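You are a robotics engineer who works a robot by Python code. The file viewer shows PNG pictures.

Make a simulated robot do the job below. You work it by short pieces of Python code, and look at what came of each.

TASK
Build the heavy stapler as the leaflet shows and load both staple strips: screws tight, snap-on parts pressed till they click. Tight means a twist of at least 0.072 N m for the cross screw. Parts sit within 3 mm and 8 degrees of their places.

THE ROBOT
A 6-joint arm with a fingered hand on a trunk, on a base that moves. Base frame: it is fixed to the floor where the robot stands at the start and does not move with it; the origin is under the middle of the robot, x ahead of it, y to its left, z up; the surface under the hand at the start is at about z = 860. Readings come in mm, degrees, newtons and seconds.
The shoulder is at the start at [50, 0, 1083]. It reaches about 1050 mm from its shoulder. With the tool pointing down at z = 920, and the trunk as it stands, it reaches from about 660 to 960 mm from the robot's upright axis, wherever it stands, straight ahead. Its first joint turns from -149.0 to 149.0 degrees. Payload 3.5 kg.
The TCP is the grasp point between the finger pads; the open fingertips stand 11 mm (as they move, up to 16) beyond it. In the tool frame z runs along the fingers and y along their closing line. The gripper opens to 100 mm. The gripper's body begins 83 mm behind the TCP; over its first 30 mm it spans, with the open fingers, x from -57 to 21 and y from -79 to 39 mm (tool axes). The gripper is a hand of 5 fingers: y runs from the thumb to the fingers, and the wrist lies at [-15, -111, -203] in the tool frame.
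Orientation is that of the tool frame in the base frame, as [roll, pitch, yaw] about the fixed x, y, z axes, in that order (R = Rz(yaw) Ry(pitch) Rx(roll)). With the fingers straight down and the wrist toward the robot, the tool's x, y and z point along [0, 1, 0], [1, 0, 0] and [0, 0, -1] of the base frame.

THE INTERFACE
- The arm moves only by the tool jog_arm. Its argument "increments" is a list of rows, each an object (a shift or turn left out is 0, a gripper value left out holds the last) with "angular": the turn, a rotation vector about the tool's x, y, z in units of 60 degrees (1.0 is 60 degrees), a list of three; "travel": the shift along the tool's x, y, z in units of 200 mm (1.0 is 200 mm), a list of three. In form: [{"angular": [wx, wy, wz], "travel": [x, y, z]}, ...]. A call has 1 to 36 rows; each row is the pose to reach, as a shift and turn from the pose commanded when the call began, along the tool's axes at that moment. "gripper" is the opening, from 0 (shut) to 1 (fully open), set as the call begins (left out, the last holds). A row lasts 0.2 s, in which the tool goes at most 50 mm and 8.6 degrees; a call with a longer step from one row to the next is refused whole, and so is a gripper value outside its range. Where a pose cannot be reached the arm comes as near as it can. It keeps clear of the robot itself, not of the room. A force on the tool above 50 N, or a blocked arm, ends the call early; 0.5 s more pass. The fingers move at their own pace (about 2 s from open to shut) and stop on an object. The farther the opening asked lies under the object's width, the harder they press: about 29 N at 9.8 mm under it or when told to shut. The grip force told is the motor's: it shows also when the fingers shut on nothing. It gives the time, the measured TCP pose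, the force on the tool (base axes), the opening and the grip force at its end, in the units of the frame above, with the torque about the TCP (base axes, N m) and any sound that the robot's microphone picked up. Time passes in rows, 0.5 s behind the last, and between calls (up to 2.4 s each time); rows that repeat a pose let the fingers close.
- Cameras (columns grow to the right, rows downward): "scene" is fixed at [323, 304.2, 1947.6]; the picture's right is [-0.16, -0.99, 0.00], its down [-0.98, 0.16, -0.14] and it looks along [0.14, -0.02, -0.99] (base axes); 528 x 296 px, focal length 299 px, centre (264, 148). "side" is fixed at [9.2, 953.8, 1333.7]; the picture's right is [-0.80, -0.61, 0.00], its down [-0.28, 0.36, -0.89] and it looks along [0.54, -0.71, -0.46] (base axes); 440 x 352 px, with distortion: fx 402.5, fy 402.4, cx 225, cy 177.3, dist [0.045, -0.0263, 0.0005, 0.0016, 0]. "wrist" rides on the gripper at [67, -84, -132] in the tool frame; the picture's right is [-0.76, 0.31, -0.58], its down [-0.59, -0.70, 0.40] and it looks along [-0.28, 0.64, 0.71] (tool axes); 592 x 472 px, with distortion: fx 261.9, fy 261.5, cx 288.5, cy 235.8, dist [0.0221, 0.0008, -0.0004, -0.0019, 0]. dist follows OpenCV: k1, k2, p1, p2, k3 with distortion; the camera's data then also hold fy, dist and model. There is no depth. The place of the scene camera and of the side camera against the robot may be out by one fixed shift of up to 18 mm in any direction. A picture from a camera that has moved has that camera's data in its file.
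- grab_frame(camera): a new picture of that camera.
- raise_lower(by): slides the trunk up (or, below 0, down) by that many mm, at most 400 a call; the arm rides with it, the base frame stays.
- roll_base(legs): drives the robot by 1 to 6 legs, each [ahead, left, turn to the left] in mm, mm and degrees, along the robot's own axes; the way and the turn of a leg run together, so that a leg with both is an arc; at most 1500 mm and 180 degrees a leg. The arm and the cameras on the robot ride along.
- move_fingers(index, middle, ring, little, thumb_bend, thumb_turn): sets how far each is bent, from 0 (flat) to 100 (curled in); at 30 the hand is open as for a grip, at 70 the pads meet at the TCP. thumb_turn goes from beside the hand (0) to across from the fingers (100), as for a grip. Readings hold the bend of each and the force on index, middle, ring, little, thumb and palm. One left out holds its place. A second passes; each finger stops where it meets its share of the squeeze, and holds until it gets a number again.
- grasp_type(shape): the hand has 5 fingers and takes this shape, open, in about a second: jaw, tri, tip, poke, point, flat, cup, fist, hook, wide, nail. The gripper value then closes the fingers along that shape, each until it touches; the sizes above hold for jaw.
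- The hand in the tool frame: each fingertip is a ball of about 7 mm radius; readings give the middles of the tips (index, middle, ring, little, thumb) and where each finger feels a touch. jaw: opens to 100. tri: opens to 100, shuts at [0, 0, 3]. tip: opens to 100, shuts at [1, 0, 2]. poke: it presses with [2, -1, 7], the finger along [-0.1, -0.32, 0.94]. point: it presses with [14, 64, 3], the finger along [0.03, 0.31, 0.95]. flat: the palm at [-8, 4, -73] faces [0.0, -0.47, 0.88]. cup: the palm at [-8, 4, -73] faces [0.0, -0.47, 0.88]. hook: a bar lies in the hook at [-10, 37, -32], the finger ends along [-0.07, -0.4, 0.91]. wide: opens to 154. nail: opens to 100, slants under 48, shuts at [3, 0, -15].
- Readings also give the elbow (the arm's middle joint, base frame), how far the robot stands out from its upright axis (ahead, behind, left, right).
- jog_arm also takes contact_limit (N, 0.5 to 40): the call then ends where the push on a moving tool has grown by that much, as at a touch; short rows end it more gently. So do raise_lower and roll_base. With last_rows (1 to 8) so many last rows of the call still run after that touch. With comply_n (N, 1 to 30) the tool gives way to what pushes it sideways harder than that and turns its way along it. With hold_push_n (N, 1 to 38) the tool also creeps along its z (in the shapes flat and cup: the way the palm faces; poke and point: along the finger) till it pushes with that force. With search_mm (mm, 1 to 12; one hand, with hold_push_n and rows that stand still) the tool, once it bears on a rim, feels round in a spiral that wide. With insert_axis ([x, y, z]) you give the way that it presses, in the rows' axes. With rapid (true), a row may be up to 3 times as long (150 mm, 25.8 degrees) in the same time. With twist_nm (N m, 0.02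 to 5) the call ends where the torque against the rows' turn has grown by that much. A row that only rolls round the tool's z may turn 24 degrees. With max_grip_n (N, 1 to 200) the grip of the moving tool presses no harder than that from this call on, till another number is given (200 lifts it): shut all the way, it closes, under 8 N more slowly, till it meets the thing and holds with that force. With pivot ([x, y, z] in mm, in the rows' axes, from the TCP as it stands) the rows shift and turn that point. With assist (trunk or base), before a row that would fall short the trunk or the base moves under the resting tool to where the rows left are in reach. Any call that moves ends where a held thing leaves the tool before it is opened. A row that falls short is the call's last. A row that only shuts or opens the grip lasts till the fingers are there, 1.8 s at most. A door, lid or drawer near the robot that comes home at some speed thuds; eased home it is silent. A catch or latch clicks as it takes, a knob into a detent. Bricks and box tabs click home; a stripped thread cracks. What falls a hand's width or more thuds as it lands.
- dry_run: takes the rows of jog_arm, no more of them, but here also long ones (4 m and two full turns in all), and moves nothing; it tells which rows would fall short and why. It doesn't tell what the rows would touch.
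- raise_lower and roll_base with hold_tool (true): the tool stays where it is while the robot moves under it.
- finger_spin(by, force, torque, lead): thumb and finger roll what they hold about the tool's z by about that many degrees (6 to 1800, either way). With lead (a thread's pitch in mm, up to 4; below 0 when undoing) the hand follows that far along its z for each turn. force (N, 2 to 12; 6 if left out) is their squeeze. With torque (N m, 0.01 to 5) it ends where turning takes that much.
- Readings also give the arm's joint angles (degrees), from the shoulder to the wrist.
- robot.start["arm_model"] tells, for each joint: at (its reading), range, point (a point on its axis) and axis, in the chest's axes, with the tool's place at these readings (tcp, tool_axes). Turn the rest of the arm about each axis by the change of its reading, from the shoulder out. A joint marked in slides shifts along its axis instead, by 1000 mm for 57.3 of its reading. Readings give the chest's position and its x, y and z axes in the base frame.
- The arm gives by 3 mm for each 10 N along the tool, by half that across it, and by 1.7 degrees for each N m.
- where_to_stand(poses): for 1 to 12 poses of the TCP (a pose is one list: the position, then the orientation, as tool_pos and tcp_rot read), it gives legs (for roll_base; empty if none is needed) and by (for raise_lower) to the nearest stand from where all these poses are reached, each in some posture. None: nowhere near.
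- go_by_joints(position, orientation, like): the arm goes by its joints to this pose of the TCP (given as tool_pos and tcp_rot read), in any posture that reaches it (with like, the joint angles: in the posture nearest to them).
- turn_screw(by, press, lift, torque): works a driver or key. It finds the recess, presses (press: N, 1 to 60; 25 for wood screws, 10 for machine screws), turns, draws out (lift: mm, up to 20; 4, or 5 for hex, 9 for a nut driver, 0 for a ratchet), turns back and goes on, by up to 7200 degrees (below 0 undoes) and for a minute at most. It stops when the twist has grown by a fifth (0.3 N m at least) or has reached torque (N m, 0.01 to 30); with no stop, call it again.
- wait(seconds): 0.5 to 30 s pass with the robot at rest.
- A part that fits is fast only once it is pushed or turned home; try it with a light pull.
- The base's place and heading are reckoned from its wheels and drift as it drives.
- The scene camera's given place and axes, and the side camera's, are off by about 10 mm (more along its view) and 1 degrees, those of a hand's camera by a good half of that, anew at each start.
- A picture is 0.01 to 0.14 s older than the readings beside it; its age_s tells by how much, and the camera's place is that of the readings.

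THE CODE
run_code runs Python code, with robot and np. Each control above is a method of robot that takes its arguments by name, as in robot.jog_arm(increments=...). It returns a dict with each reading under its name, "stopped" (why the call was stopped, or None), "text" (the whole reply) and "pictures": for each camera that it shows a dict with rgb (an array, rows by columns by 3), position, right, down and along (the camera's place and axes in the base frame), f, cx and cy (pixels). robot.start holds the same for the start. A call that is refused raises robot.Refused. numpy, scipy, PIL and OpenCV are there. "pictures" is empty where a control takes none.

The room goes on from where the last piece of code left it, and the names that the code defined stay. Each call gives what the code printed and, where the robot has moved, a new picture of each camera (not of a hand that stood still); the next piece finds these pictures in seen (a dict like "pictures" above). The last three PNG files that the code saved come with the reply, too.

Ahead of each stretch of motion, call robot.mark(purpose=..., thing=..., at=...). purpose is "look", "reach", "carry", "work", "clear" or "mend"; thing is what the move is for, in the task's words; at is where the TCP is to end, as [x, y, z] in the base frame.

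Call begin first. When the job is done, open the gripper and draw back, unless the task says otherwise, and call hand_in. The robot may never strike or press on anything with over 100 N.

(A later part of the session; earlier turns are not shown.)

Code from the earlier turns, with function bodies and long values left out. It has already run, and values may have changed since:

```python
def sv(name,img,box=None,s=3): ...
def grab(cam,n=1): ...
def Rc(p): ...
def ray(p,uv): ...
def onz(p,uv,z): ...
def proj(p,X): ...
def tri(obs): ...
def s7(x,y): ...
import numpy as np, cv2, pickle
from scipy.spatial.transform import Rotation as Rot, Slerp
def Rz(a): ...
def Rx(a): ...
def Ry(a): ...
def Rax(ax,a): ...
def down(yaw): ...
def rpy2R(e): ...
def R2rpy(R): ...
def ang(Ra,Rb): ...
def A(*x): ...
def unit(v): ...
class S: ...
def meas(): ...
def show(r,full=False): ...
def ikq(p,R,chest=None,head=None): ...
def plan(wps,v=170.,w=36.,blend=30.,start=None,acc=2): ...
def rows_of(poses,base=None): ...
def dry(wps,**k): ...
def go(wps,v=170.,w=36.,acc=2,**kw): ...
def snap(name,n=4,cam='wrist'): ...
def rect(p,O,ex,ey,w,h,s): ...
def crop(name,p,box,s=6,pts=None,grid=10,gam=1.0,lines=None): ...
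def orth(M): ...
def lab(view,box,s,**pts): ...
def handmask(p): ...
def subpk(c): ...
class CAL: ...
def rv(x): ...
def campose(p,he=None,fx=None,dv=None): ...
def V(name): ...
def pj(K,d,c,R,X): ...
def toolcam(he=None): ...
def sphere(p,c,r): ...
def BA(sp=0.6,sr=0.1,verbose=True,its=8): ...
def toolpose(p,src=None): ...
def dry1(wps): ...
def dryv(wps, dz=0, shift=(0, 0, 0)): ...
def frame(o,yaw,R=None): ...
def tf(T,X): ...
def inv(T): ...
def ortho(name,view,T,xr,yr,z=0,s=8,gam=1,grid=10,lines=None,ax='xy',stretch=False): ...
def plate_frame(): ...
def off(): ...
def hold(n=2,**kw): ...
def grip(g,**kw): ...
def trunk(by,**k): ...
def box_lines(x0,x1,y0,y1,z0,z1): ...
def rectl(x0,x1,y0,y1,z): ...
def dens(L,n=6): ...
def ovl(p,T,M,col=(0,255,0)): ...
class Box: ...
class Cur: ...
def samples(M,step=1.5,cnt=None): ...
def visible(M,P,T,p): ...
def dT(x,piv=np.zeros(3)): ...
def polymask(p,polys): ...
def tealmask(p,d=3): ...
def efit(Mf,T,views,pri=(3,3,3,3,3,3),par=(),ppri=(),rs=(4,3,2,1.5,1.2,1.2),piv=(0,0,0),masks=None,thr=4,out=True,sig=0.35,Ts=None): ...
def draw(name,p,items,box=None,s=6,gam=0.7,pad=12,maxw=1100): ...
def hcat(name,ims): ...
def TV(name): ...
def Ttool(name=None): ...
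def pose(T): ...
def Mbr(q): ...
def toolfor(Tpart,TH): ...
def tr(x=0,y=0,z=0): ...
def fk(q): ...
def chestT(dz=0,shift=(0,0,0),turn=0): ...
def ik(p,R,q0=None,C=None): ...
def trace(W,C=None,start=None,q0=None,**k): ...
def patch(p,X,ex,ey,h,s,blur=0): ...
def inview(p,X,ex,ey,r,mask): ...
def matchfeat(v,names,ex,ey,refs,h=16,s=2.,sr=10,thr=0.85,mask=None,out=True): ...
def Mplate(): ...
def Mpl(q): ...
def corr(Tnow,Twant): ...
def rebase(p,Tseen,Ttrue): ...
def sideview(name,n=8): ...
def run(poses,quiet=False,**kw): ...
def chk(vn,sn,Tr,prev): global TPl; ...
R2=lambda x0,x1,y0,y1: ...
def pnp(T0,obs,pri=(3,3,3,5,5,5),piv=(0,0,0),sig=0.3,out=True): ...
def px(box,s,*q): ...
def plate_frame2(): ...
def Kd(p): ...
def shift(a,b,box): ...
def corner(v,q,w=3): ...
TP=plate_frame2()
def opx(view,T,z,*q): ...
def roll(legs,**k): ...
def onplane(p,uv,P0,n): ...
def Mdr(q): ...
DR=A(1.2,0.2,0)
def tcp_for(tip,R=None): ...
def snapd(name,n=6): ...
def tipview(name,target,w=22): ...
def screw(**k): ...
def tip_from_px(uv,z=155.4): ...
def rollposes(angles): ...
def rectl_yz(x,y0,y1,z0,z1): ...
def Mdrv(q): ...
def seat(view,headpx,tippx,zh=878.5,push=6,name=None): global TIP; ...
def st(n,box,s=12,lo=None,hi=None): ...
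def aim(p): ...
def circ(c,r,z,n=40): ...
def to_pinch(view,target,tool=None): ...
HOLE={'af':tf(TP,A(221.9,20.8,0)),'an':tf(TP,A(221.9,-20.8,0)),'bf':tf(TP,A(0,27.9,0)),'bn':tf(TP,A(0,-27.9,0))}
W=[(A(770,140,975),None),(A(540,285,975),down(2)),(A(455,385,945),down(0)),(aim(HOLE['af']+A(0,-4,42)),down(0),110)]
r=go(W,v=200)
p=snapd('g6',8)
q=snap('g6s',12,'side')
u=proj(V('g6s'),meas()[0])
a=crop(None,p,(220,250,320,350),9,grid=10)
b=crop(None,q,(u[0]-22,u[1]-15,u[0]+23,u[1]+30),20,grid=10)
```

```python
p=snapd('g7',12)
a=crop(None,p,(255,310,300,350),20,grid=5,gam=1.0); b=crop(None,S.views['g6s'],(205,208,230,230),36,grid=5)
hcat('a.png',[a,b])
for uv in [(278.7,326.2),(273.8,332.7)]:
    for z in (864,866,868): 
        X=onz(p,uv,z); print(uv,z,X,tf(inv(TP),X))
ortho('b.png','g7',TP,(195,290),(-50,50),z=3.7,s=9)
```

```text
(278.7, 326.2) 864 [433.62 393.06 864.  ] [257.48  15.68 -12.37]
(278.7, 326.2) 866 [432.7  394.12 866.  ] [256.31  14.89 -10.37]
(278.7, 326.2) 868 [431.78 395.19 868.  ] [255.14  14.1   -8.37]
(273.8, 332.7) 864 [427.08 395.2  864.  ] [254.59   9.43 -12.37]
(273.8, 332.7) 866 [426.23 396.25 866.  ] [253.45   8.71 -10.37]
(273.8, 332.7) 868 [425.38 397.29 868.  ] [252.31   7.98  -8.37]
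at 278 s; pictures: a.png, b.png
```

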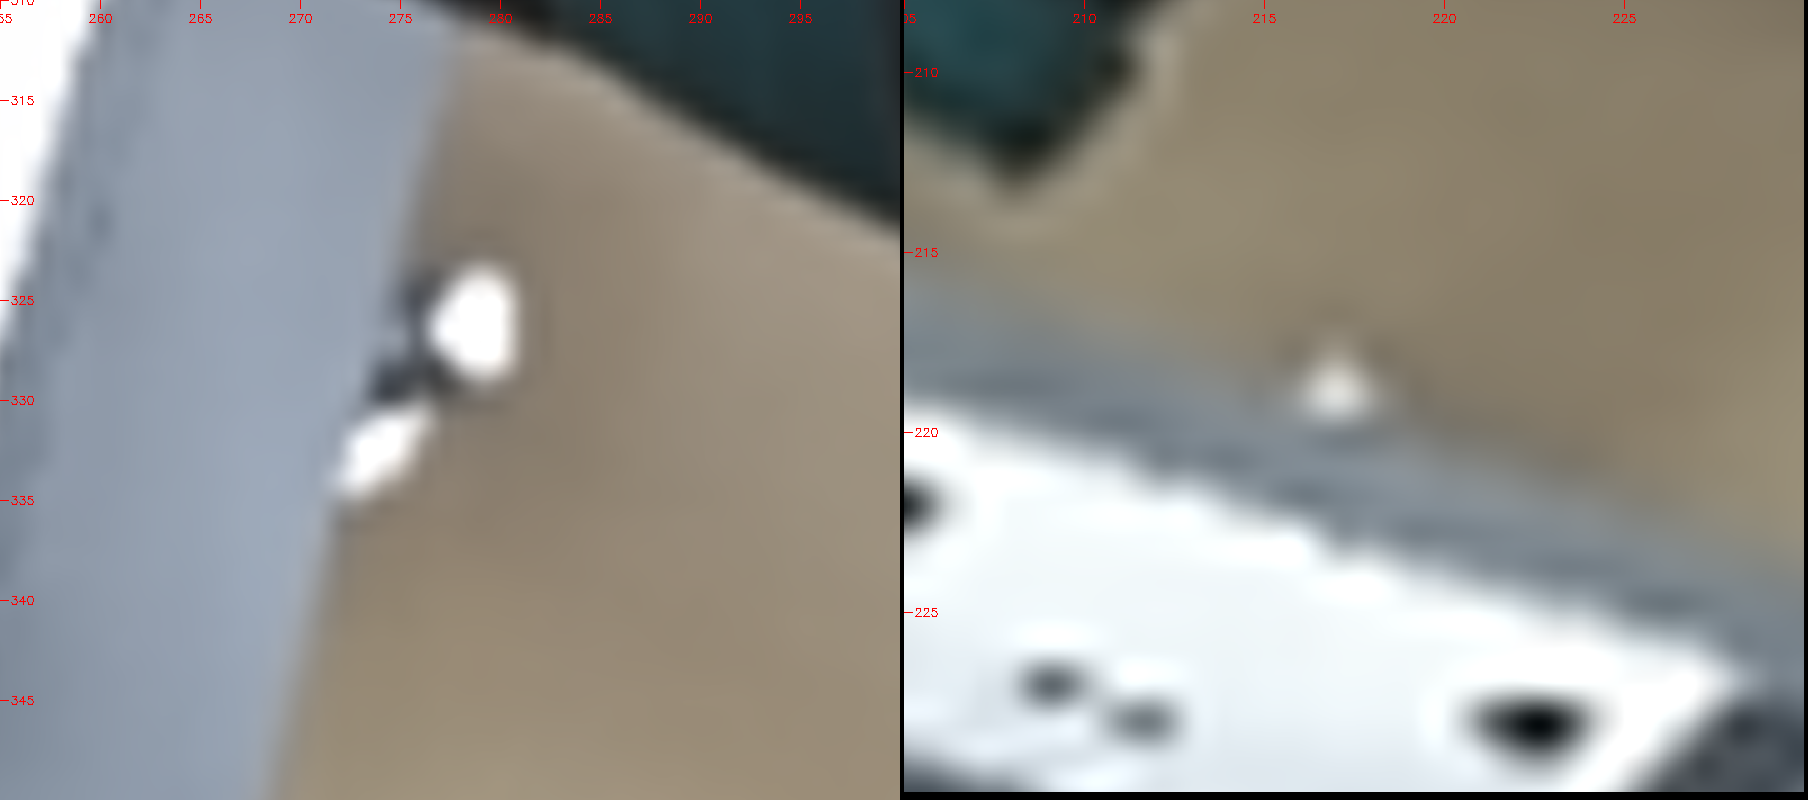

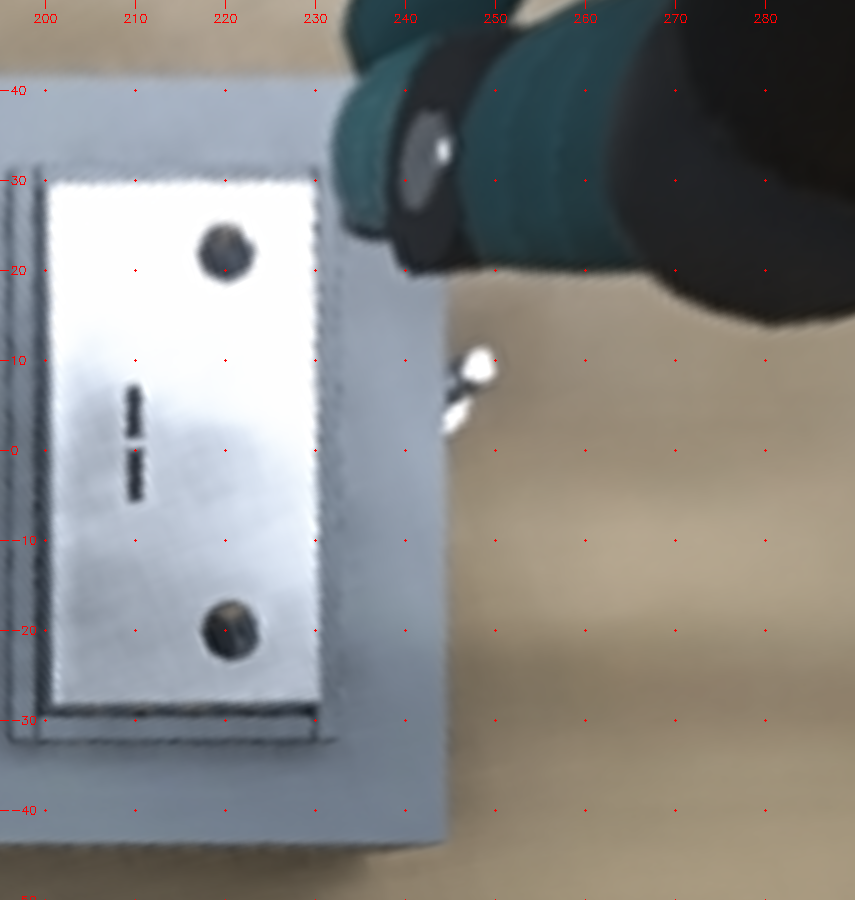

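```python
def pl(x,y,z): return tf(TP,A(x,y,z))
def offnow(): return meas()[0]-S.cp
OFF=A(3.6,2.1,-5.0)
robot.mark(purpose='mend',thing='base plate, to free the dropped screw',at=list(pl(235,-13,0)))
r=go([(aim(pl(258,-12,28)),down(6.7)),(aim(pl(263,-13,14)),None,80),(aim(pl(262,-13,2.5)),None,40)],v=110)
print(tf(inv(TP),meas()[0]+DR))
p=snapd('g8',6)
a=ortho(None,'g8',TP,(215,290),(-50,50),z=0,s=8); b=ortho(None,'g8',TP,(215,290),(-50,50),z=-10.4,s=8); hcat('a.png',[a,b])
```

```text
t 279.5 pos [419.6, 405.1, 905.0] rot [179.7, 0.1, 93.8] F [0.0, -0.4, 0.9] T [0.02, 0.01, 0.02] w 0.1 gf 7.2 stop None
    out of reach, approached as far as the arm can: row 3 (row 3: joint 3 at its end (1 is at the shoulder); short by 11.0 mm and 1.0 degrees) | joints allow a turn about the tool's z of: [110.0, 0.0]
    meas-cmd [18.74 22.16 21.13] [-0.07 -0.31 -2.9 ] q [-37.2, 81.2, 0.0, 0.2, -25.2, -51.6, 44.0] chest z 1182.6
[243.83   4.36  28.63]
at 279 s; pictures: scene, wrist, side, a.png
```

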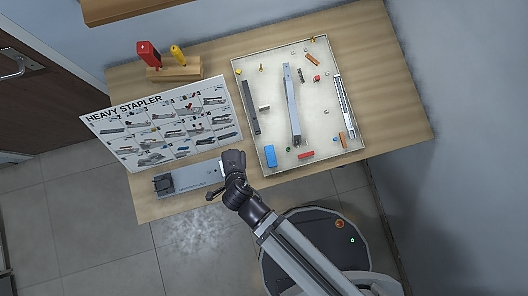

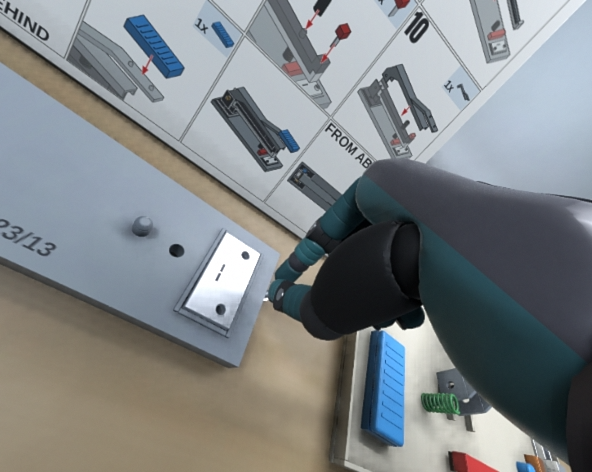

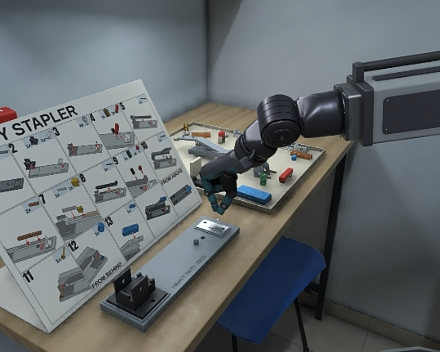

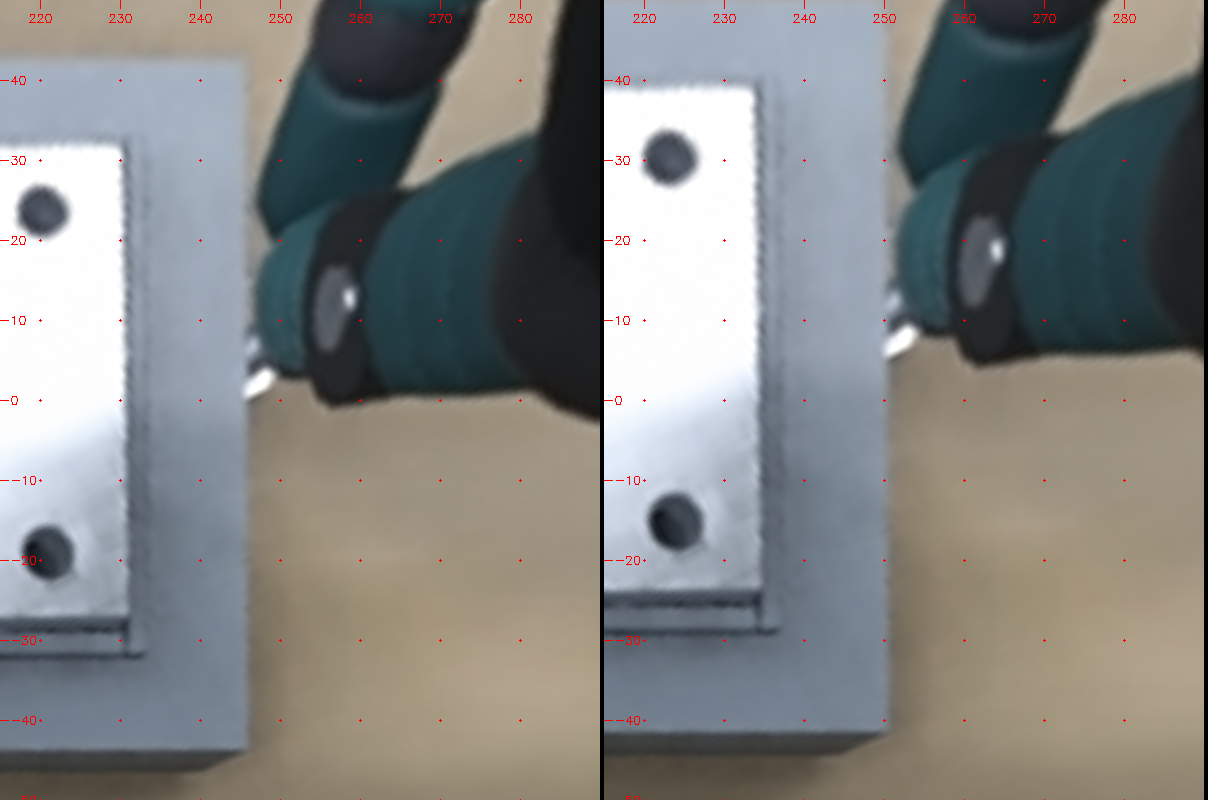

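```python
def run(poses,quiet=False,**kw):
    while poses:
        ch,poses=poses[:36],poses[36:]
        r=robot.jog_arm(increments=rows_of(ch),**kw); S.last=r; kw.pop('gripper',None)
        soft=any(k in kw for k in('hold_push_n','comply_n','search_mm')); short='out of reach' in r['text']
        if r['stopped'] or soft or short:
            S.cp,S.cR=meas()[0]-OFF,(ch[-1][1] if ang(ch[-1][1],meas()[1])<0.8 else meas()[1])
            if r['stopped'] or short: break
        else: S.cp,S.cR=ch[-1]
    if not quiet:
        show(r); print('    meas-cmd',meas()[0]-S.cp,np.degrees(Rot.from_matrix(meas()[1]@S.cR.T).as_rotvec()),'q',r['joint angles'],'chest z',r['chest position'][2])
    return r
def chk(W,**k):
    bad=[(i,ikq(p,R)) for i,(p,R) in enumerate(plan(W,**k)) if not ikq(p,R)['ok']]
    if bad: print('NOT OK',bad[0],len(bad))
    return not bad
S.cp,S.cR=meas()[0]-OFF,down(3.8)
roll([[0,-80,0]],hold_tool=True)
print(tf(inv(TP),meas()[0]+DR))
W=[(aim(pl(262,-10,30)),down(50)),(aim(pl(268,-12,16)),down(71)),(aim(pl(267,-12,2.5)),None,40)]
print(chk(W)); dry(W)
```

```text
t 281.6 pos [417.8, 402.8, 906.4] rot [179.8, 0.2, 93.8] F [0.2, -0.8, 0.9] T [0.02, 0.01, 0.0] w 0.1 gf 7.1 stop None
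[-122.2, 6.7, 0.2] [-122.8, 10.5, 1184.0] [1.0, 0.001, 0.001] [-0.19 -0.21  0.  ]
[245.9    2.31  30.03]
True
14 every row is in reach
fingertips at the last pose, as now bent (base frame): [[407.0, 384.0, 877.0], [410.0, 363.0, 927.0], [422.0, 353.0, 933.0], [432.0, 353.0, 941.0], [405.0, 374.0, 875.0]]
at 282 s; pictures: scene, wrist, side
```

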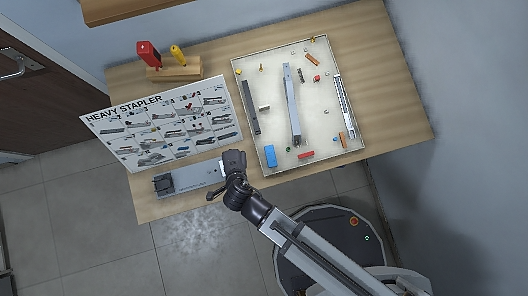

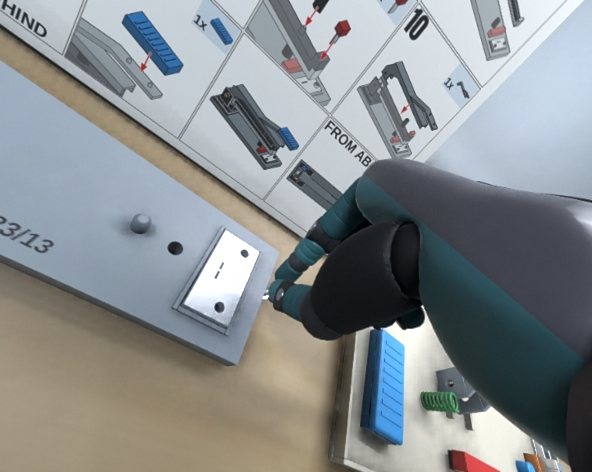

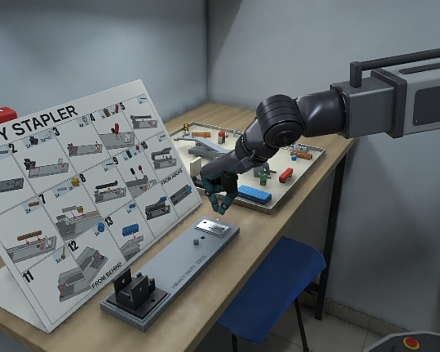

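```python
r=go(W,v=110); print(tf(inv(TP),meas()[0]+DR))
p=snapd('g9',8)
a=ortho(None,'g9',TP,(215,290),(-50,50),z=0,s=8); b=ortho(None,'g9',TP,(215,290),(-50,50),z=-10.4,s=8); hcat('a.png',[a,b])
```

```text
t 284.7 pos [407.9, 379.9, 879.5] rot [180.0, 0.2, 161.2] F [0.9, 0.3, 0.2] T [0.01, 0.02, 0.0] w 0.1 gf 6.9 stop None
    joints allow a turn about the tool's z of: [180.0, -120.0]
    meas-cmd [ 5.46  1.81 -4.37] [-0.06 -0.19  0.2 ] q [-29.5, 79.1, 0.0, 3.1, 29.7, -53.4, -54.1] chest z 1184.0
[267.5  -10.18   3.13]
at 285 s; pictures: scene, wrist, side, a.png
```

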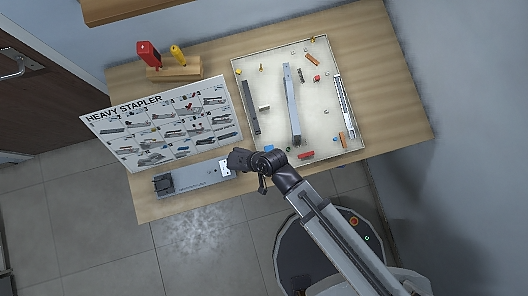

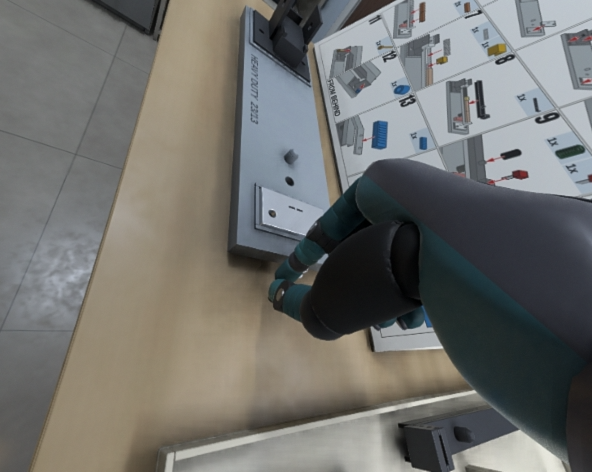

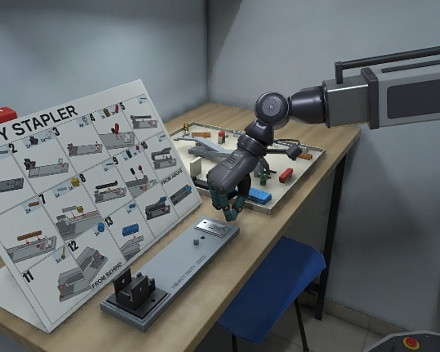

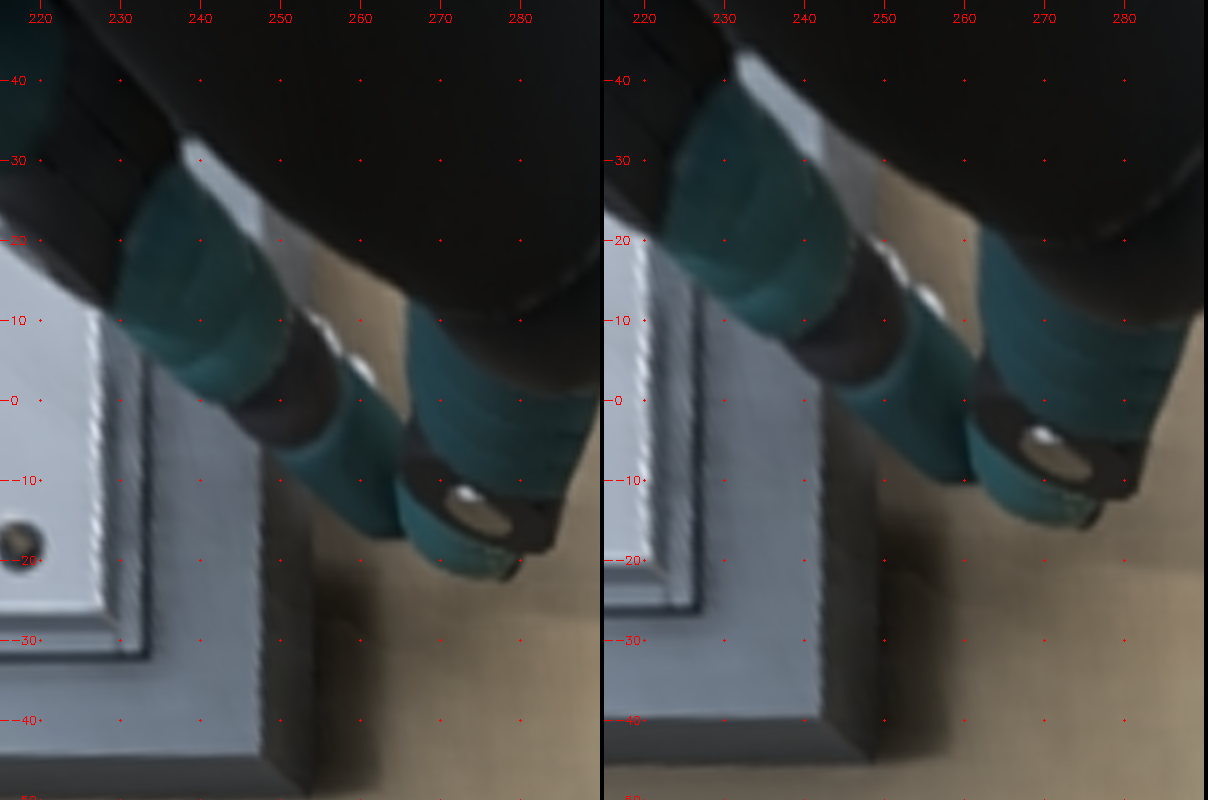

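```python
ex=TP[:3,0]
p1=S.cp+A(0,0,-3)-3*ex
r=go([(p1,None,25),(p1-26*ex,None,25)],contact_limit=16); print(tf(inv(TP),meas()[0]+DR),r['fingertips'])
p=snapd('g10',8)
a=ortho(None,'g10',TP,(195,290),(-50,50),z=0,s=8); hcat('a.png',[a])
```

```text
t 287.0 pos [404.2, 404.7, 874.7] rot [-179.9, 0.5, 161.0] F [0.7, -11.6, 1.2] T [-0.01, 0.02, 0.06] w 0.1 gf 7.0 stop None
    touch: [[5.6, 1.2, 0.0], -, -, -, -] | joints allow a turn about the tool's z of: [180.0, -120.0]
    meas-cmd [ 5.13 -2.19 -6.17] [-0.26 -0.44 -0.  ] q [-32.2, 78.9, 0.0, 3.8, 28.2, -52.1, -51.2] chest z 1183.2
[242.44 -10.98  -1.67] [[4.2, -2.8, -0.5], [-7.5, -12.8, -39.2], [-24.0, -18.5, -44.9], [-31.8, -17.0, -53.0], [-0.1, -11.0, 5.5]]
at 293 s; pictures: scene, wrist, side, a.png
```

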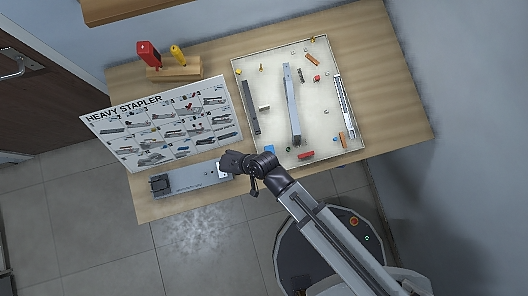

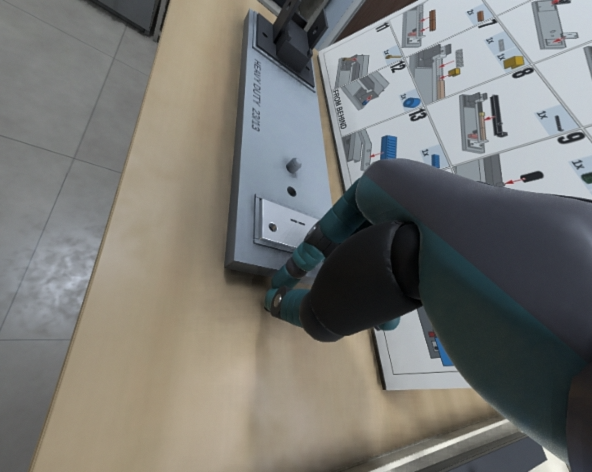

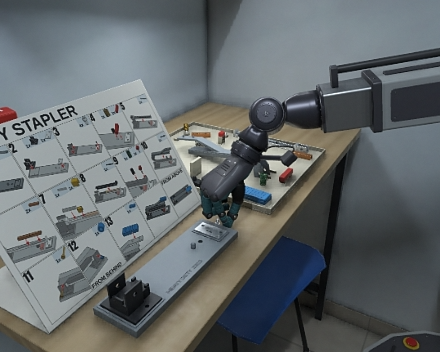

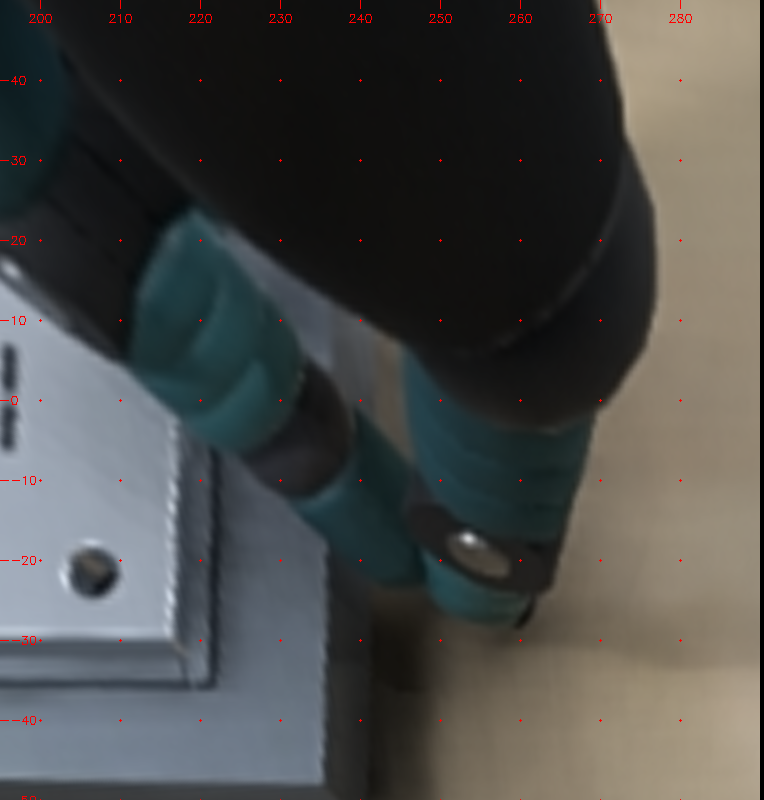

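```python
r=go([(S.cp-12*ex,None,25)]); 
r=go([(S.cp+16*ex,None,40),(S.cp+24*ex+A(0,0,22),None,70),(aim(pl(256,8,42)),down(71),80)])
r=robot.grasp_type(shape='nail'); S.last=r; show(r); print(r['fingertips'])
p=snapd('g11',10)
a=ortho(None,'g11',TP,(170,290),(-60,50),z=0,s=7); b=ortho(None,'g11',TP,(235,275),(-10,30),z=-10.4,s=19,grid=5); hcat('a.png',[a,b])
```

```text
t 296.4 pos [402.6, 415.7, 875.1] rot [-179.9, 0.5, 161.0] F [0.8, -9.4, -1.7] T [-0.02, 0.01, 0.05] w 0.1 gf 7.0 stop None
    touch: [[5.0, 2.9, 0.5], -, -, -, -] | joints allow a turn about the tool's z of: [180.0, -120.0]
    meas-cmd [ 4.92 -3.11 -5.77] [-0.26 -0.44 -0.  ] q [-33.4, 79.0, 0.0, 4.1, 27.6, -51.6, -49.8] chest z 1183.2
t 298.9 pos [426.1, 393.0, 917.2] rot [-180.0, 0.2, 160.9] F [0.7, -0.1, -0.7] T [0.04, -0.02, -0.02] w 0.1 gf 7.3 stop None
    joints allow a turn about the tool's z of: [170.0, -100.0]
    meas-cmd [ 5.08  1.67 -6.17] [-0.07 -0.19 -0.1 ] q [-29.8, 83.5, 0.0, 4.1, 28.0, -57.2, -51.1] chest z 1183.3
t 300.2 pos [426.1, 393.1, 917.1] rot [-180.0, 0.3, 160.9] F [1.1, -0.1, -0.2] T [-0.02, -0.05, -0.01] w 95.9 gf 0.1 stop None
[[-0.3, 51.7, 0.7], [-8.6, -11.6, -33.2], [-23.6, -16.6, -41.4], [-33.6, -15.9, -50.9], [0.8, -54.8, 4.0]]
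at 300 s; pictures: scene, wrist, side, a.png
```

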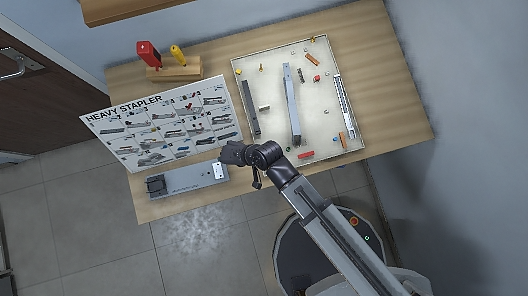

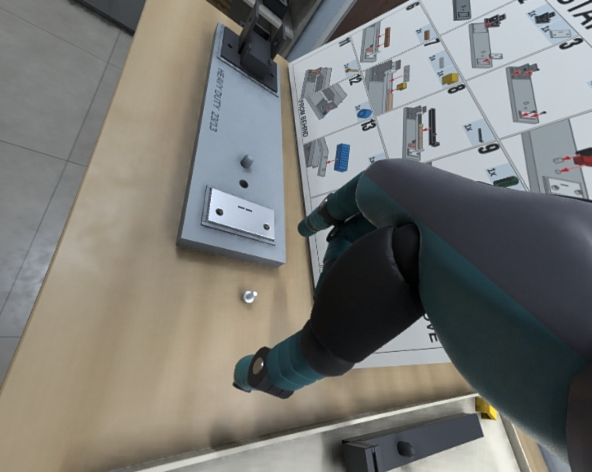

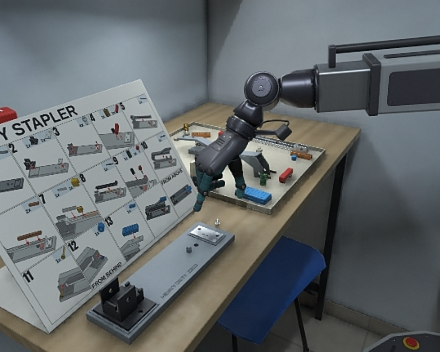

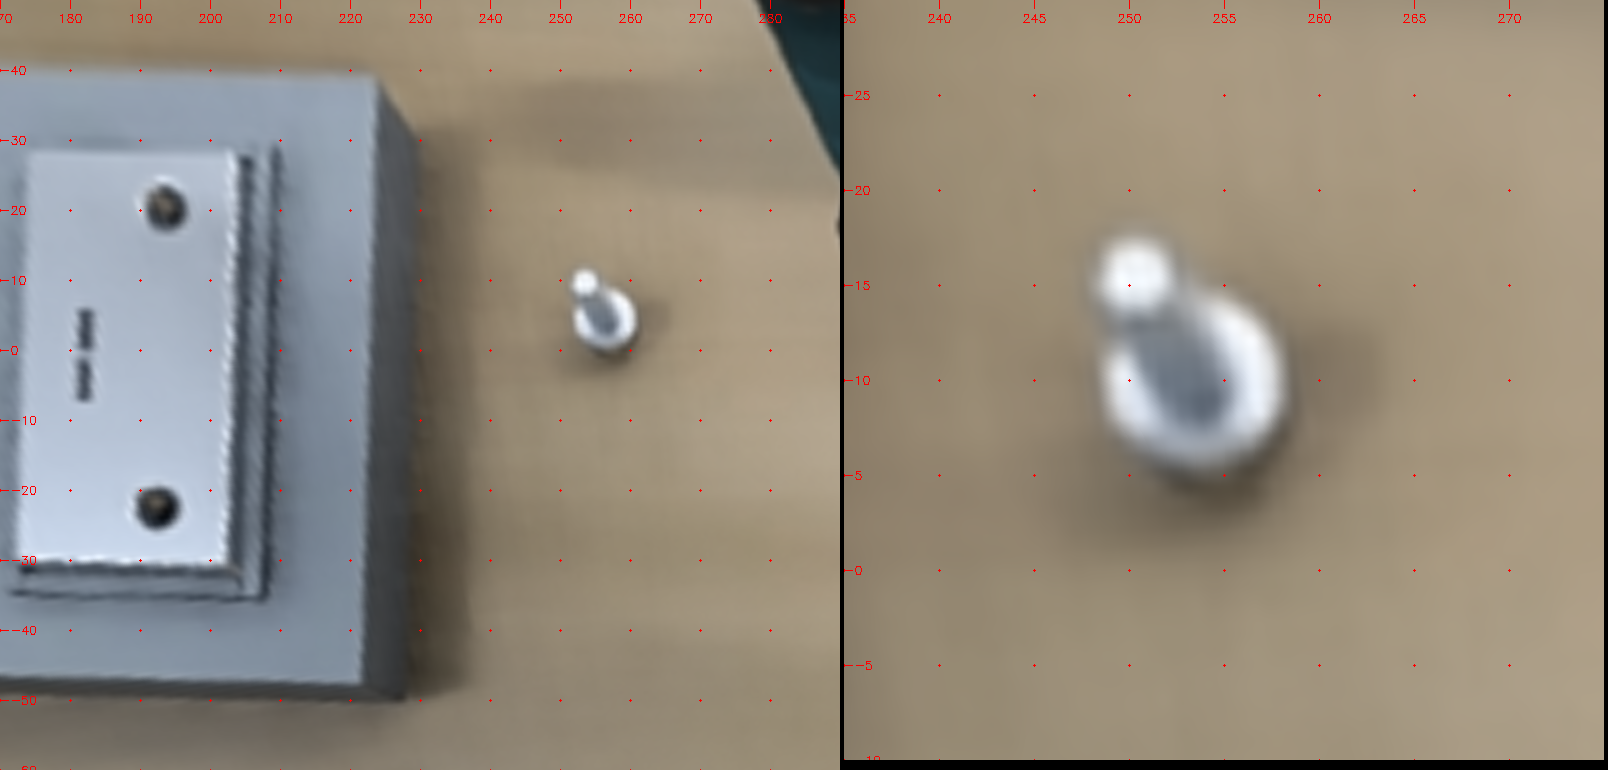

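```python
TP0=TP.copy()
FS=pl(253.8,9.5,-14.2); print(FS)
OFF=A(5.0,1.7,-5.5)
robot.mark(purpose='mend',thing='dropped cross screw',at=list(pl(250,9.5,-14.7)))
W=[(aim(pl(272,9.5,12)),down(6.7)),(aim(pl(273,9.5,-11)),None,50)]
print(chk(W))
r=go(W,v=100,gripper=0.0,max_grip_n=10); print(r['fingertips'],tf(inv(TP),meas()[0]+DR))
p=snapd('h1',8)
q=snap('h1s',12,'side'); q['fixed']='side'; u=proj(V('h1s'),meas()[0]); print(u)
a=crop(None,p,(250,230,350,330),9,grid=10); b=crop(None,q,(u[0]-22,u[1]-30,u[0]+23,u[1]+15),20,grid=10)
hcat('a.png',[a,b])
```

```text
[427.06 395.99 862.17]
True
t 303.5 pos [429.3, 374.9, 864.8] rot [179.9, 0.1, 96.6] F [-0.3, -0.5, 0.2] T [0.01, 0.03, 0.02] w 19.9 gf 0.1 stop None
    joints allow a turn about the tool's z of: [120.0, -180.0]
    meas-cmd [ 6.21 -0.12 -6.07] [-0.09 -0.11 -0.1 ] q [-40.8, 77.4, 0.0, 2.8, -26.9, -48.6, 47.0] chest z 1183.3
[[2.8, 15.6, -14.1], [-8.6, -11.6, -33.2], [-23.9, -16.8, -41.1], [-34.0, -16.0, -48.5], [2.5, -18.9, -14.9]] [274.95  10.49 -11.57]
[223.05 218.06]
at 304 s; pictures: scene, wrist, side, a.png
```

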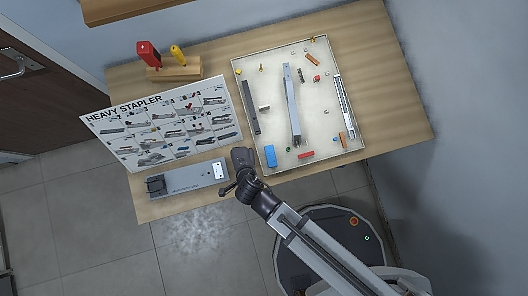

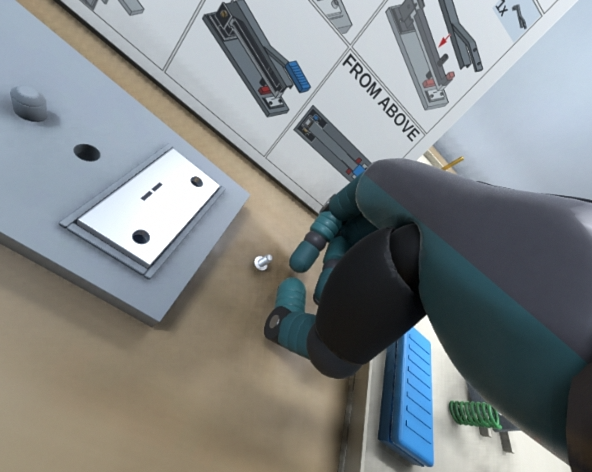

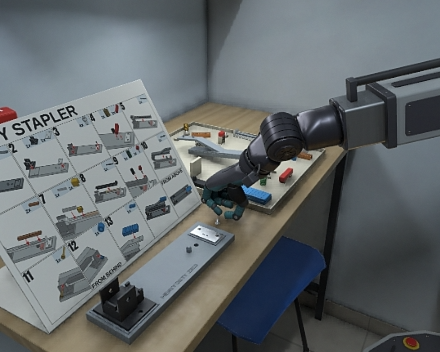

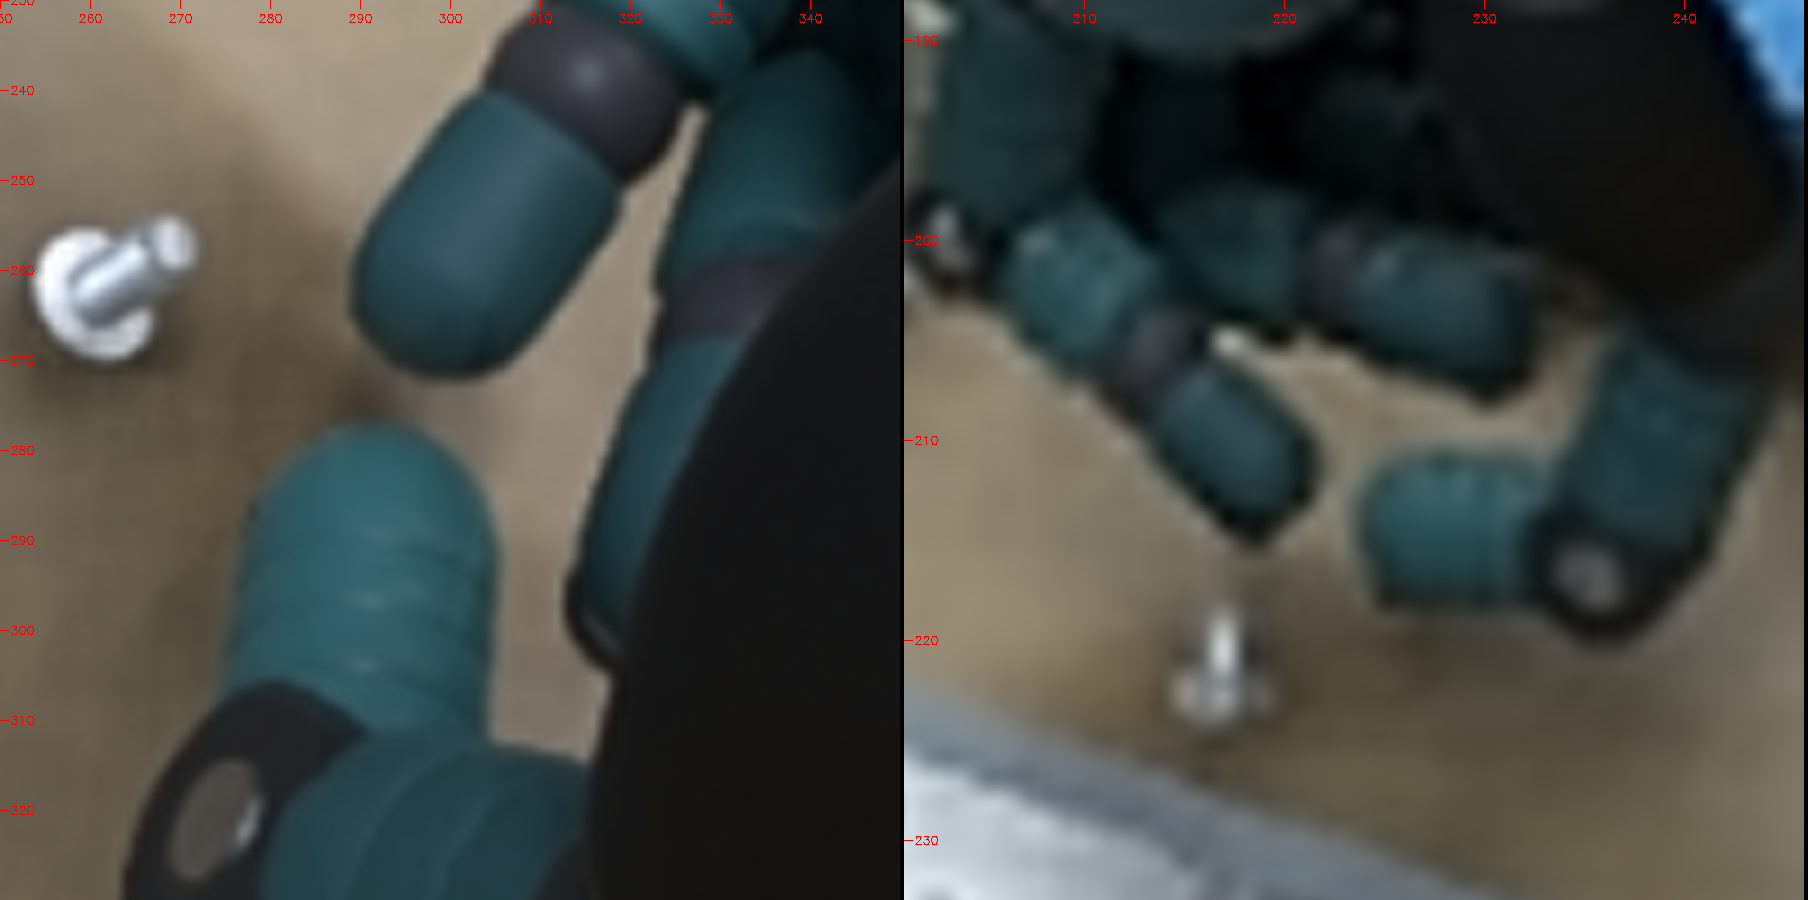

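```python
p=snapd('h2',8)
q=snap('h2s',12,'side'); q['fixed']='side'
a=crop(None,p,(245,230,345,330),9,grid=10); b=crop(None,q,(u[0]-22,u[1]-30,u[0]+23,u[1]+15),20,grid=10)
hcat('a.png',[a,b])
X=onz(p,(260.3,262.6),862.2+3.1); print(X,tf(inv(TP),X),tf(inv(Ttool('h2')),X))
for z in (872,874,875,876,878): print(z,proj(p,A(X[0],X[1],z)))
print(np.linalg.norm(onz(p,(254,259),865.3)-onz(p,(266.8,266.5),865.3)))
```

```text
[428.01 396.38 865.3 ] [253.52  10.49 -11.07] [21.33  0.62 -0.4 ]
872 [266.1  258.87]
874 [267.89 257.71]
875 [268.81 257.12]
876 [269.73 256.53]
878 [271.59 255.33]
9.44474280722475
at 304 s; pictures: a.png
```

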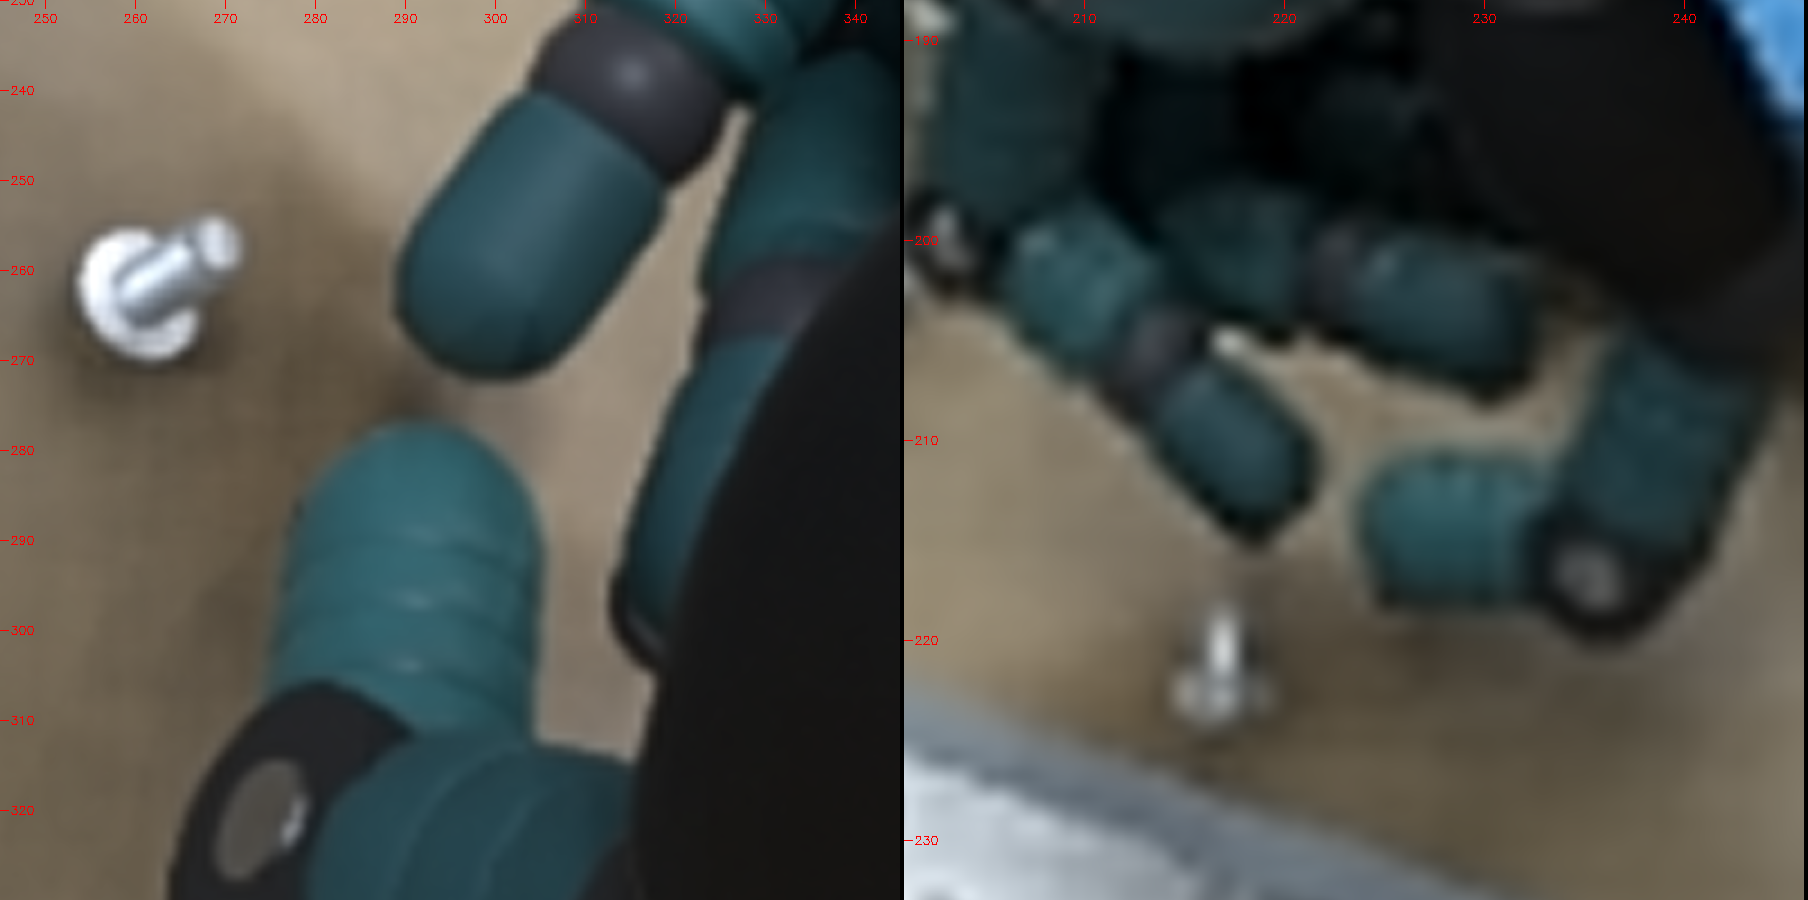

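```python
tx,ty=S.cR[:,0],S.cR[:,1]
p0=S.cp+1.3*ty+A(0,0,-2.5)
r=go([(p0+4*tx,None,20),(p0+23*tx,None,20)],acc=1); print(r['fingertips'])
r=go([(S.cp-4*tx+A(0,0,25),None,70)],gripper=0.2)
p=snapd('h3',10)
a=crop(None,p,(225,220,345,340),8,grid=10); b=ortho(None,'h3',TP,(215,275),(-20,40),z=-11,s=16,grid=5)
hcat('a.png',[a,b])
```

```text
t 306.0 pos [426.7, 399.0, 862.2] rot [179.9, 0.1, 96.6] F [-0.2, 0.1, 0.2] T [0.02, 0.03, 0.01] w 0.1 gf 9.8 stop None
    joints allow a turn about the tool's z of: [120.0, -190.0]
    meas-cmd [ 5.01  0.99 -6.17] [-0.09 -0.11 -0.1 ] q [-42.8, 77.5, 0.0, 3.6, -28.0, -49.6, 49.3] chest z 1183.3
[[6.2, 4.2, -18.0], [-8.1, -15.6, -44.2], [-22.4, -19.8, -50.7], [-32.3, -18.5, -59.7], [2.6, -6.0, -16.6]]
t 307.3 pos [425.9, 395.1, 888.5] rot [179.9, 0.1, 96.6] F [-0.2, 0.1, -0.4] T [-0.01, 0.01, -0.01] w 19.5 gf 0.0 stop None
    joints allow a turn about the tool's z of: [110.0, -180.0]
    meas-cmd [ 3.74  1.06 -4.87] [-0.09 -0.11 -0.1 ] q [-42.5, 80.0, 0.0, 3.2, -26.8, -51.7, 47.4] chest z 1183.3
at 307 s; pictures: scene, wrist, side, a.png
```

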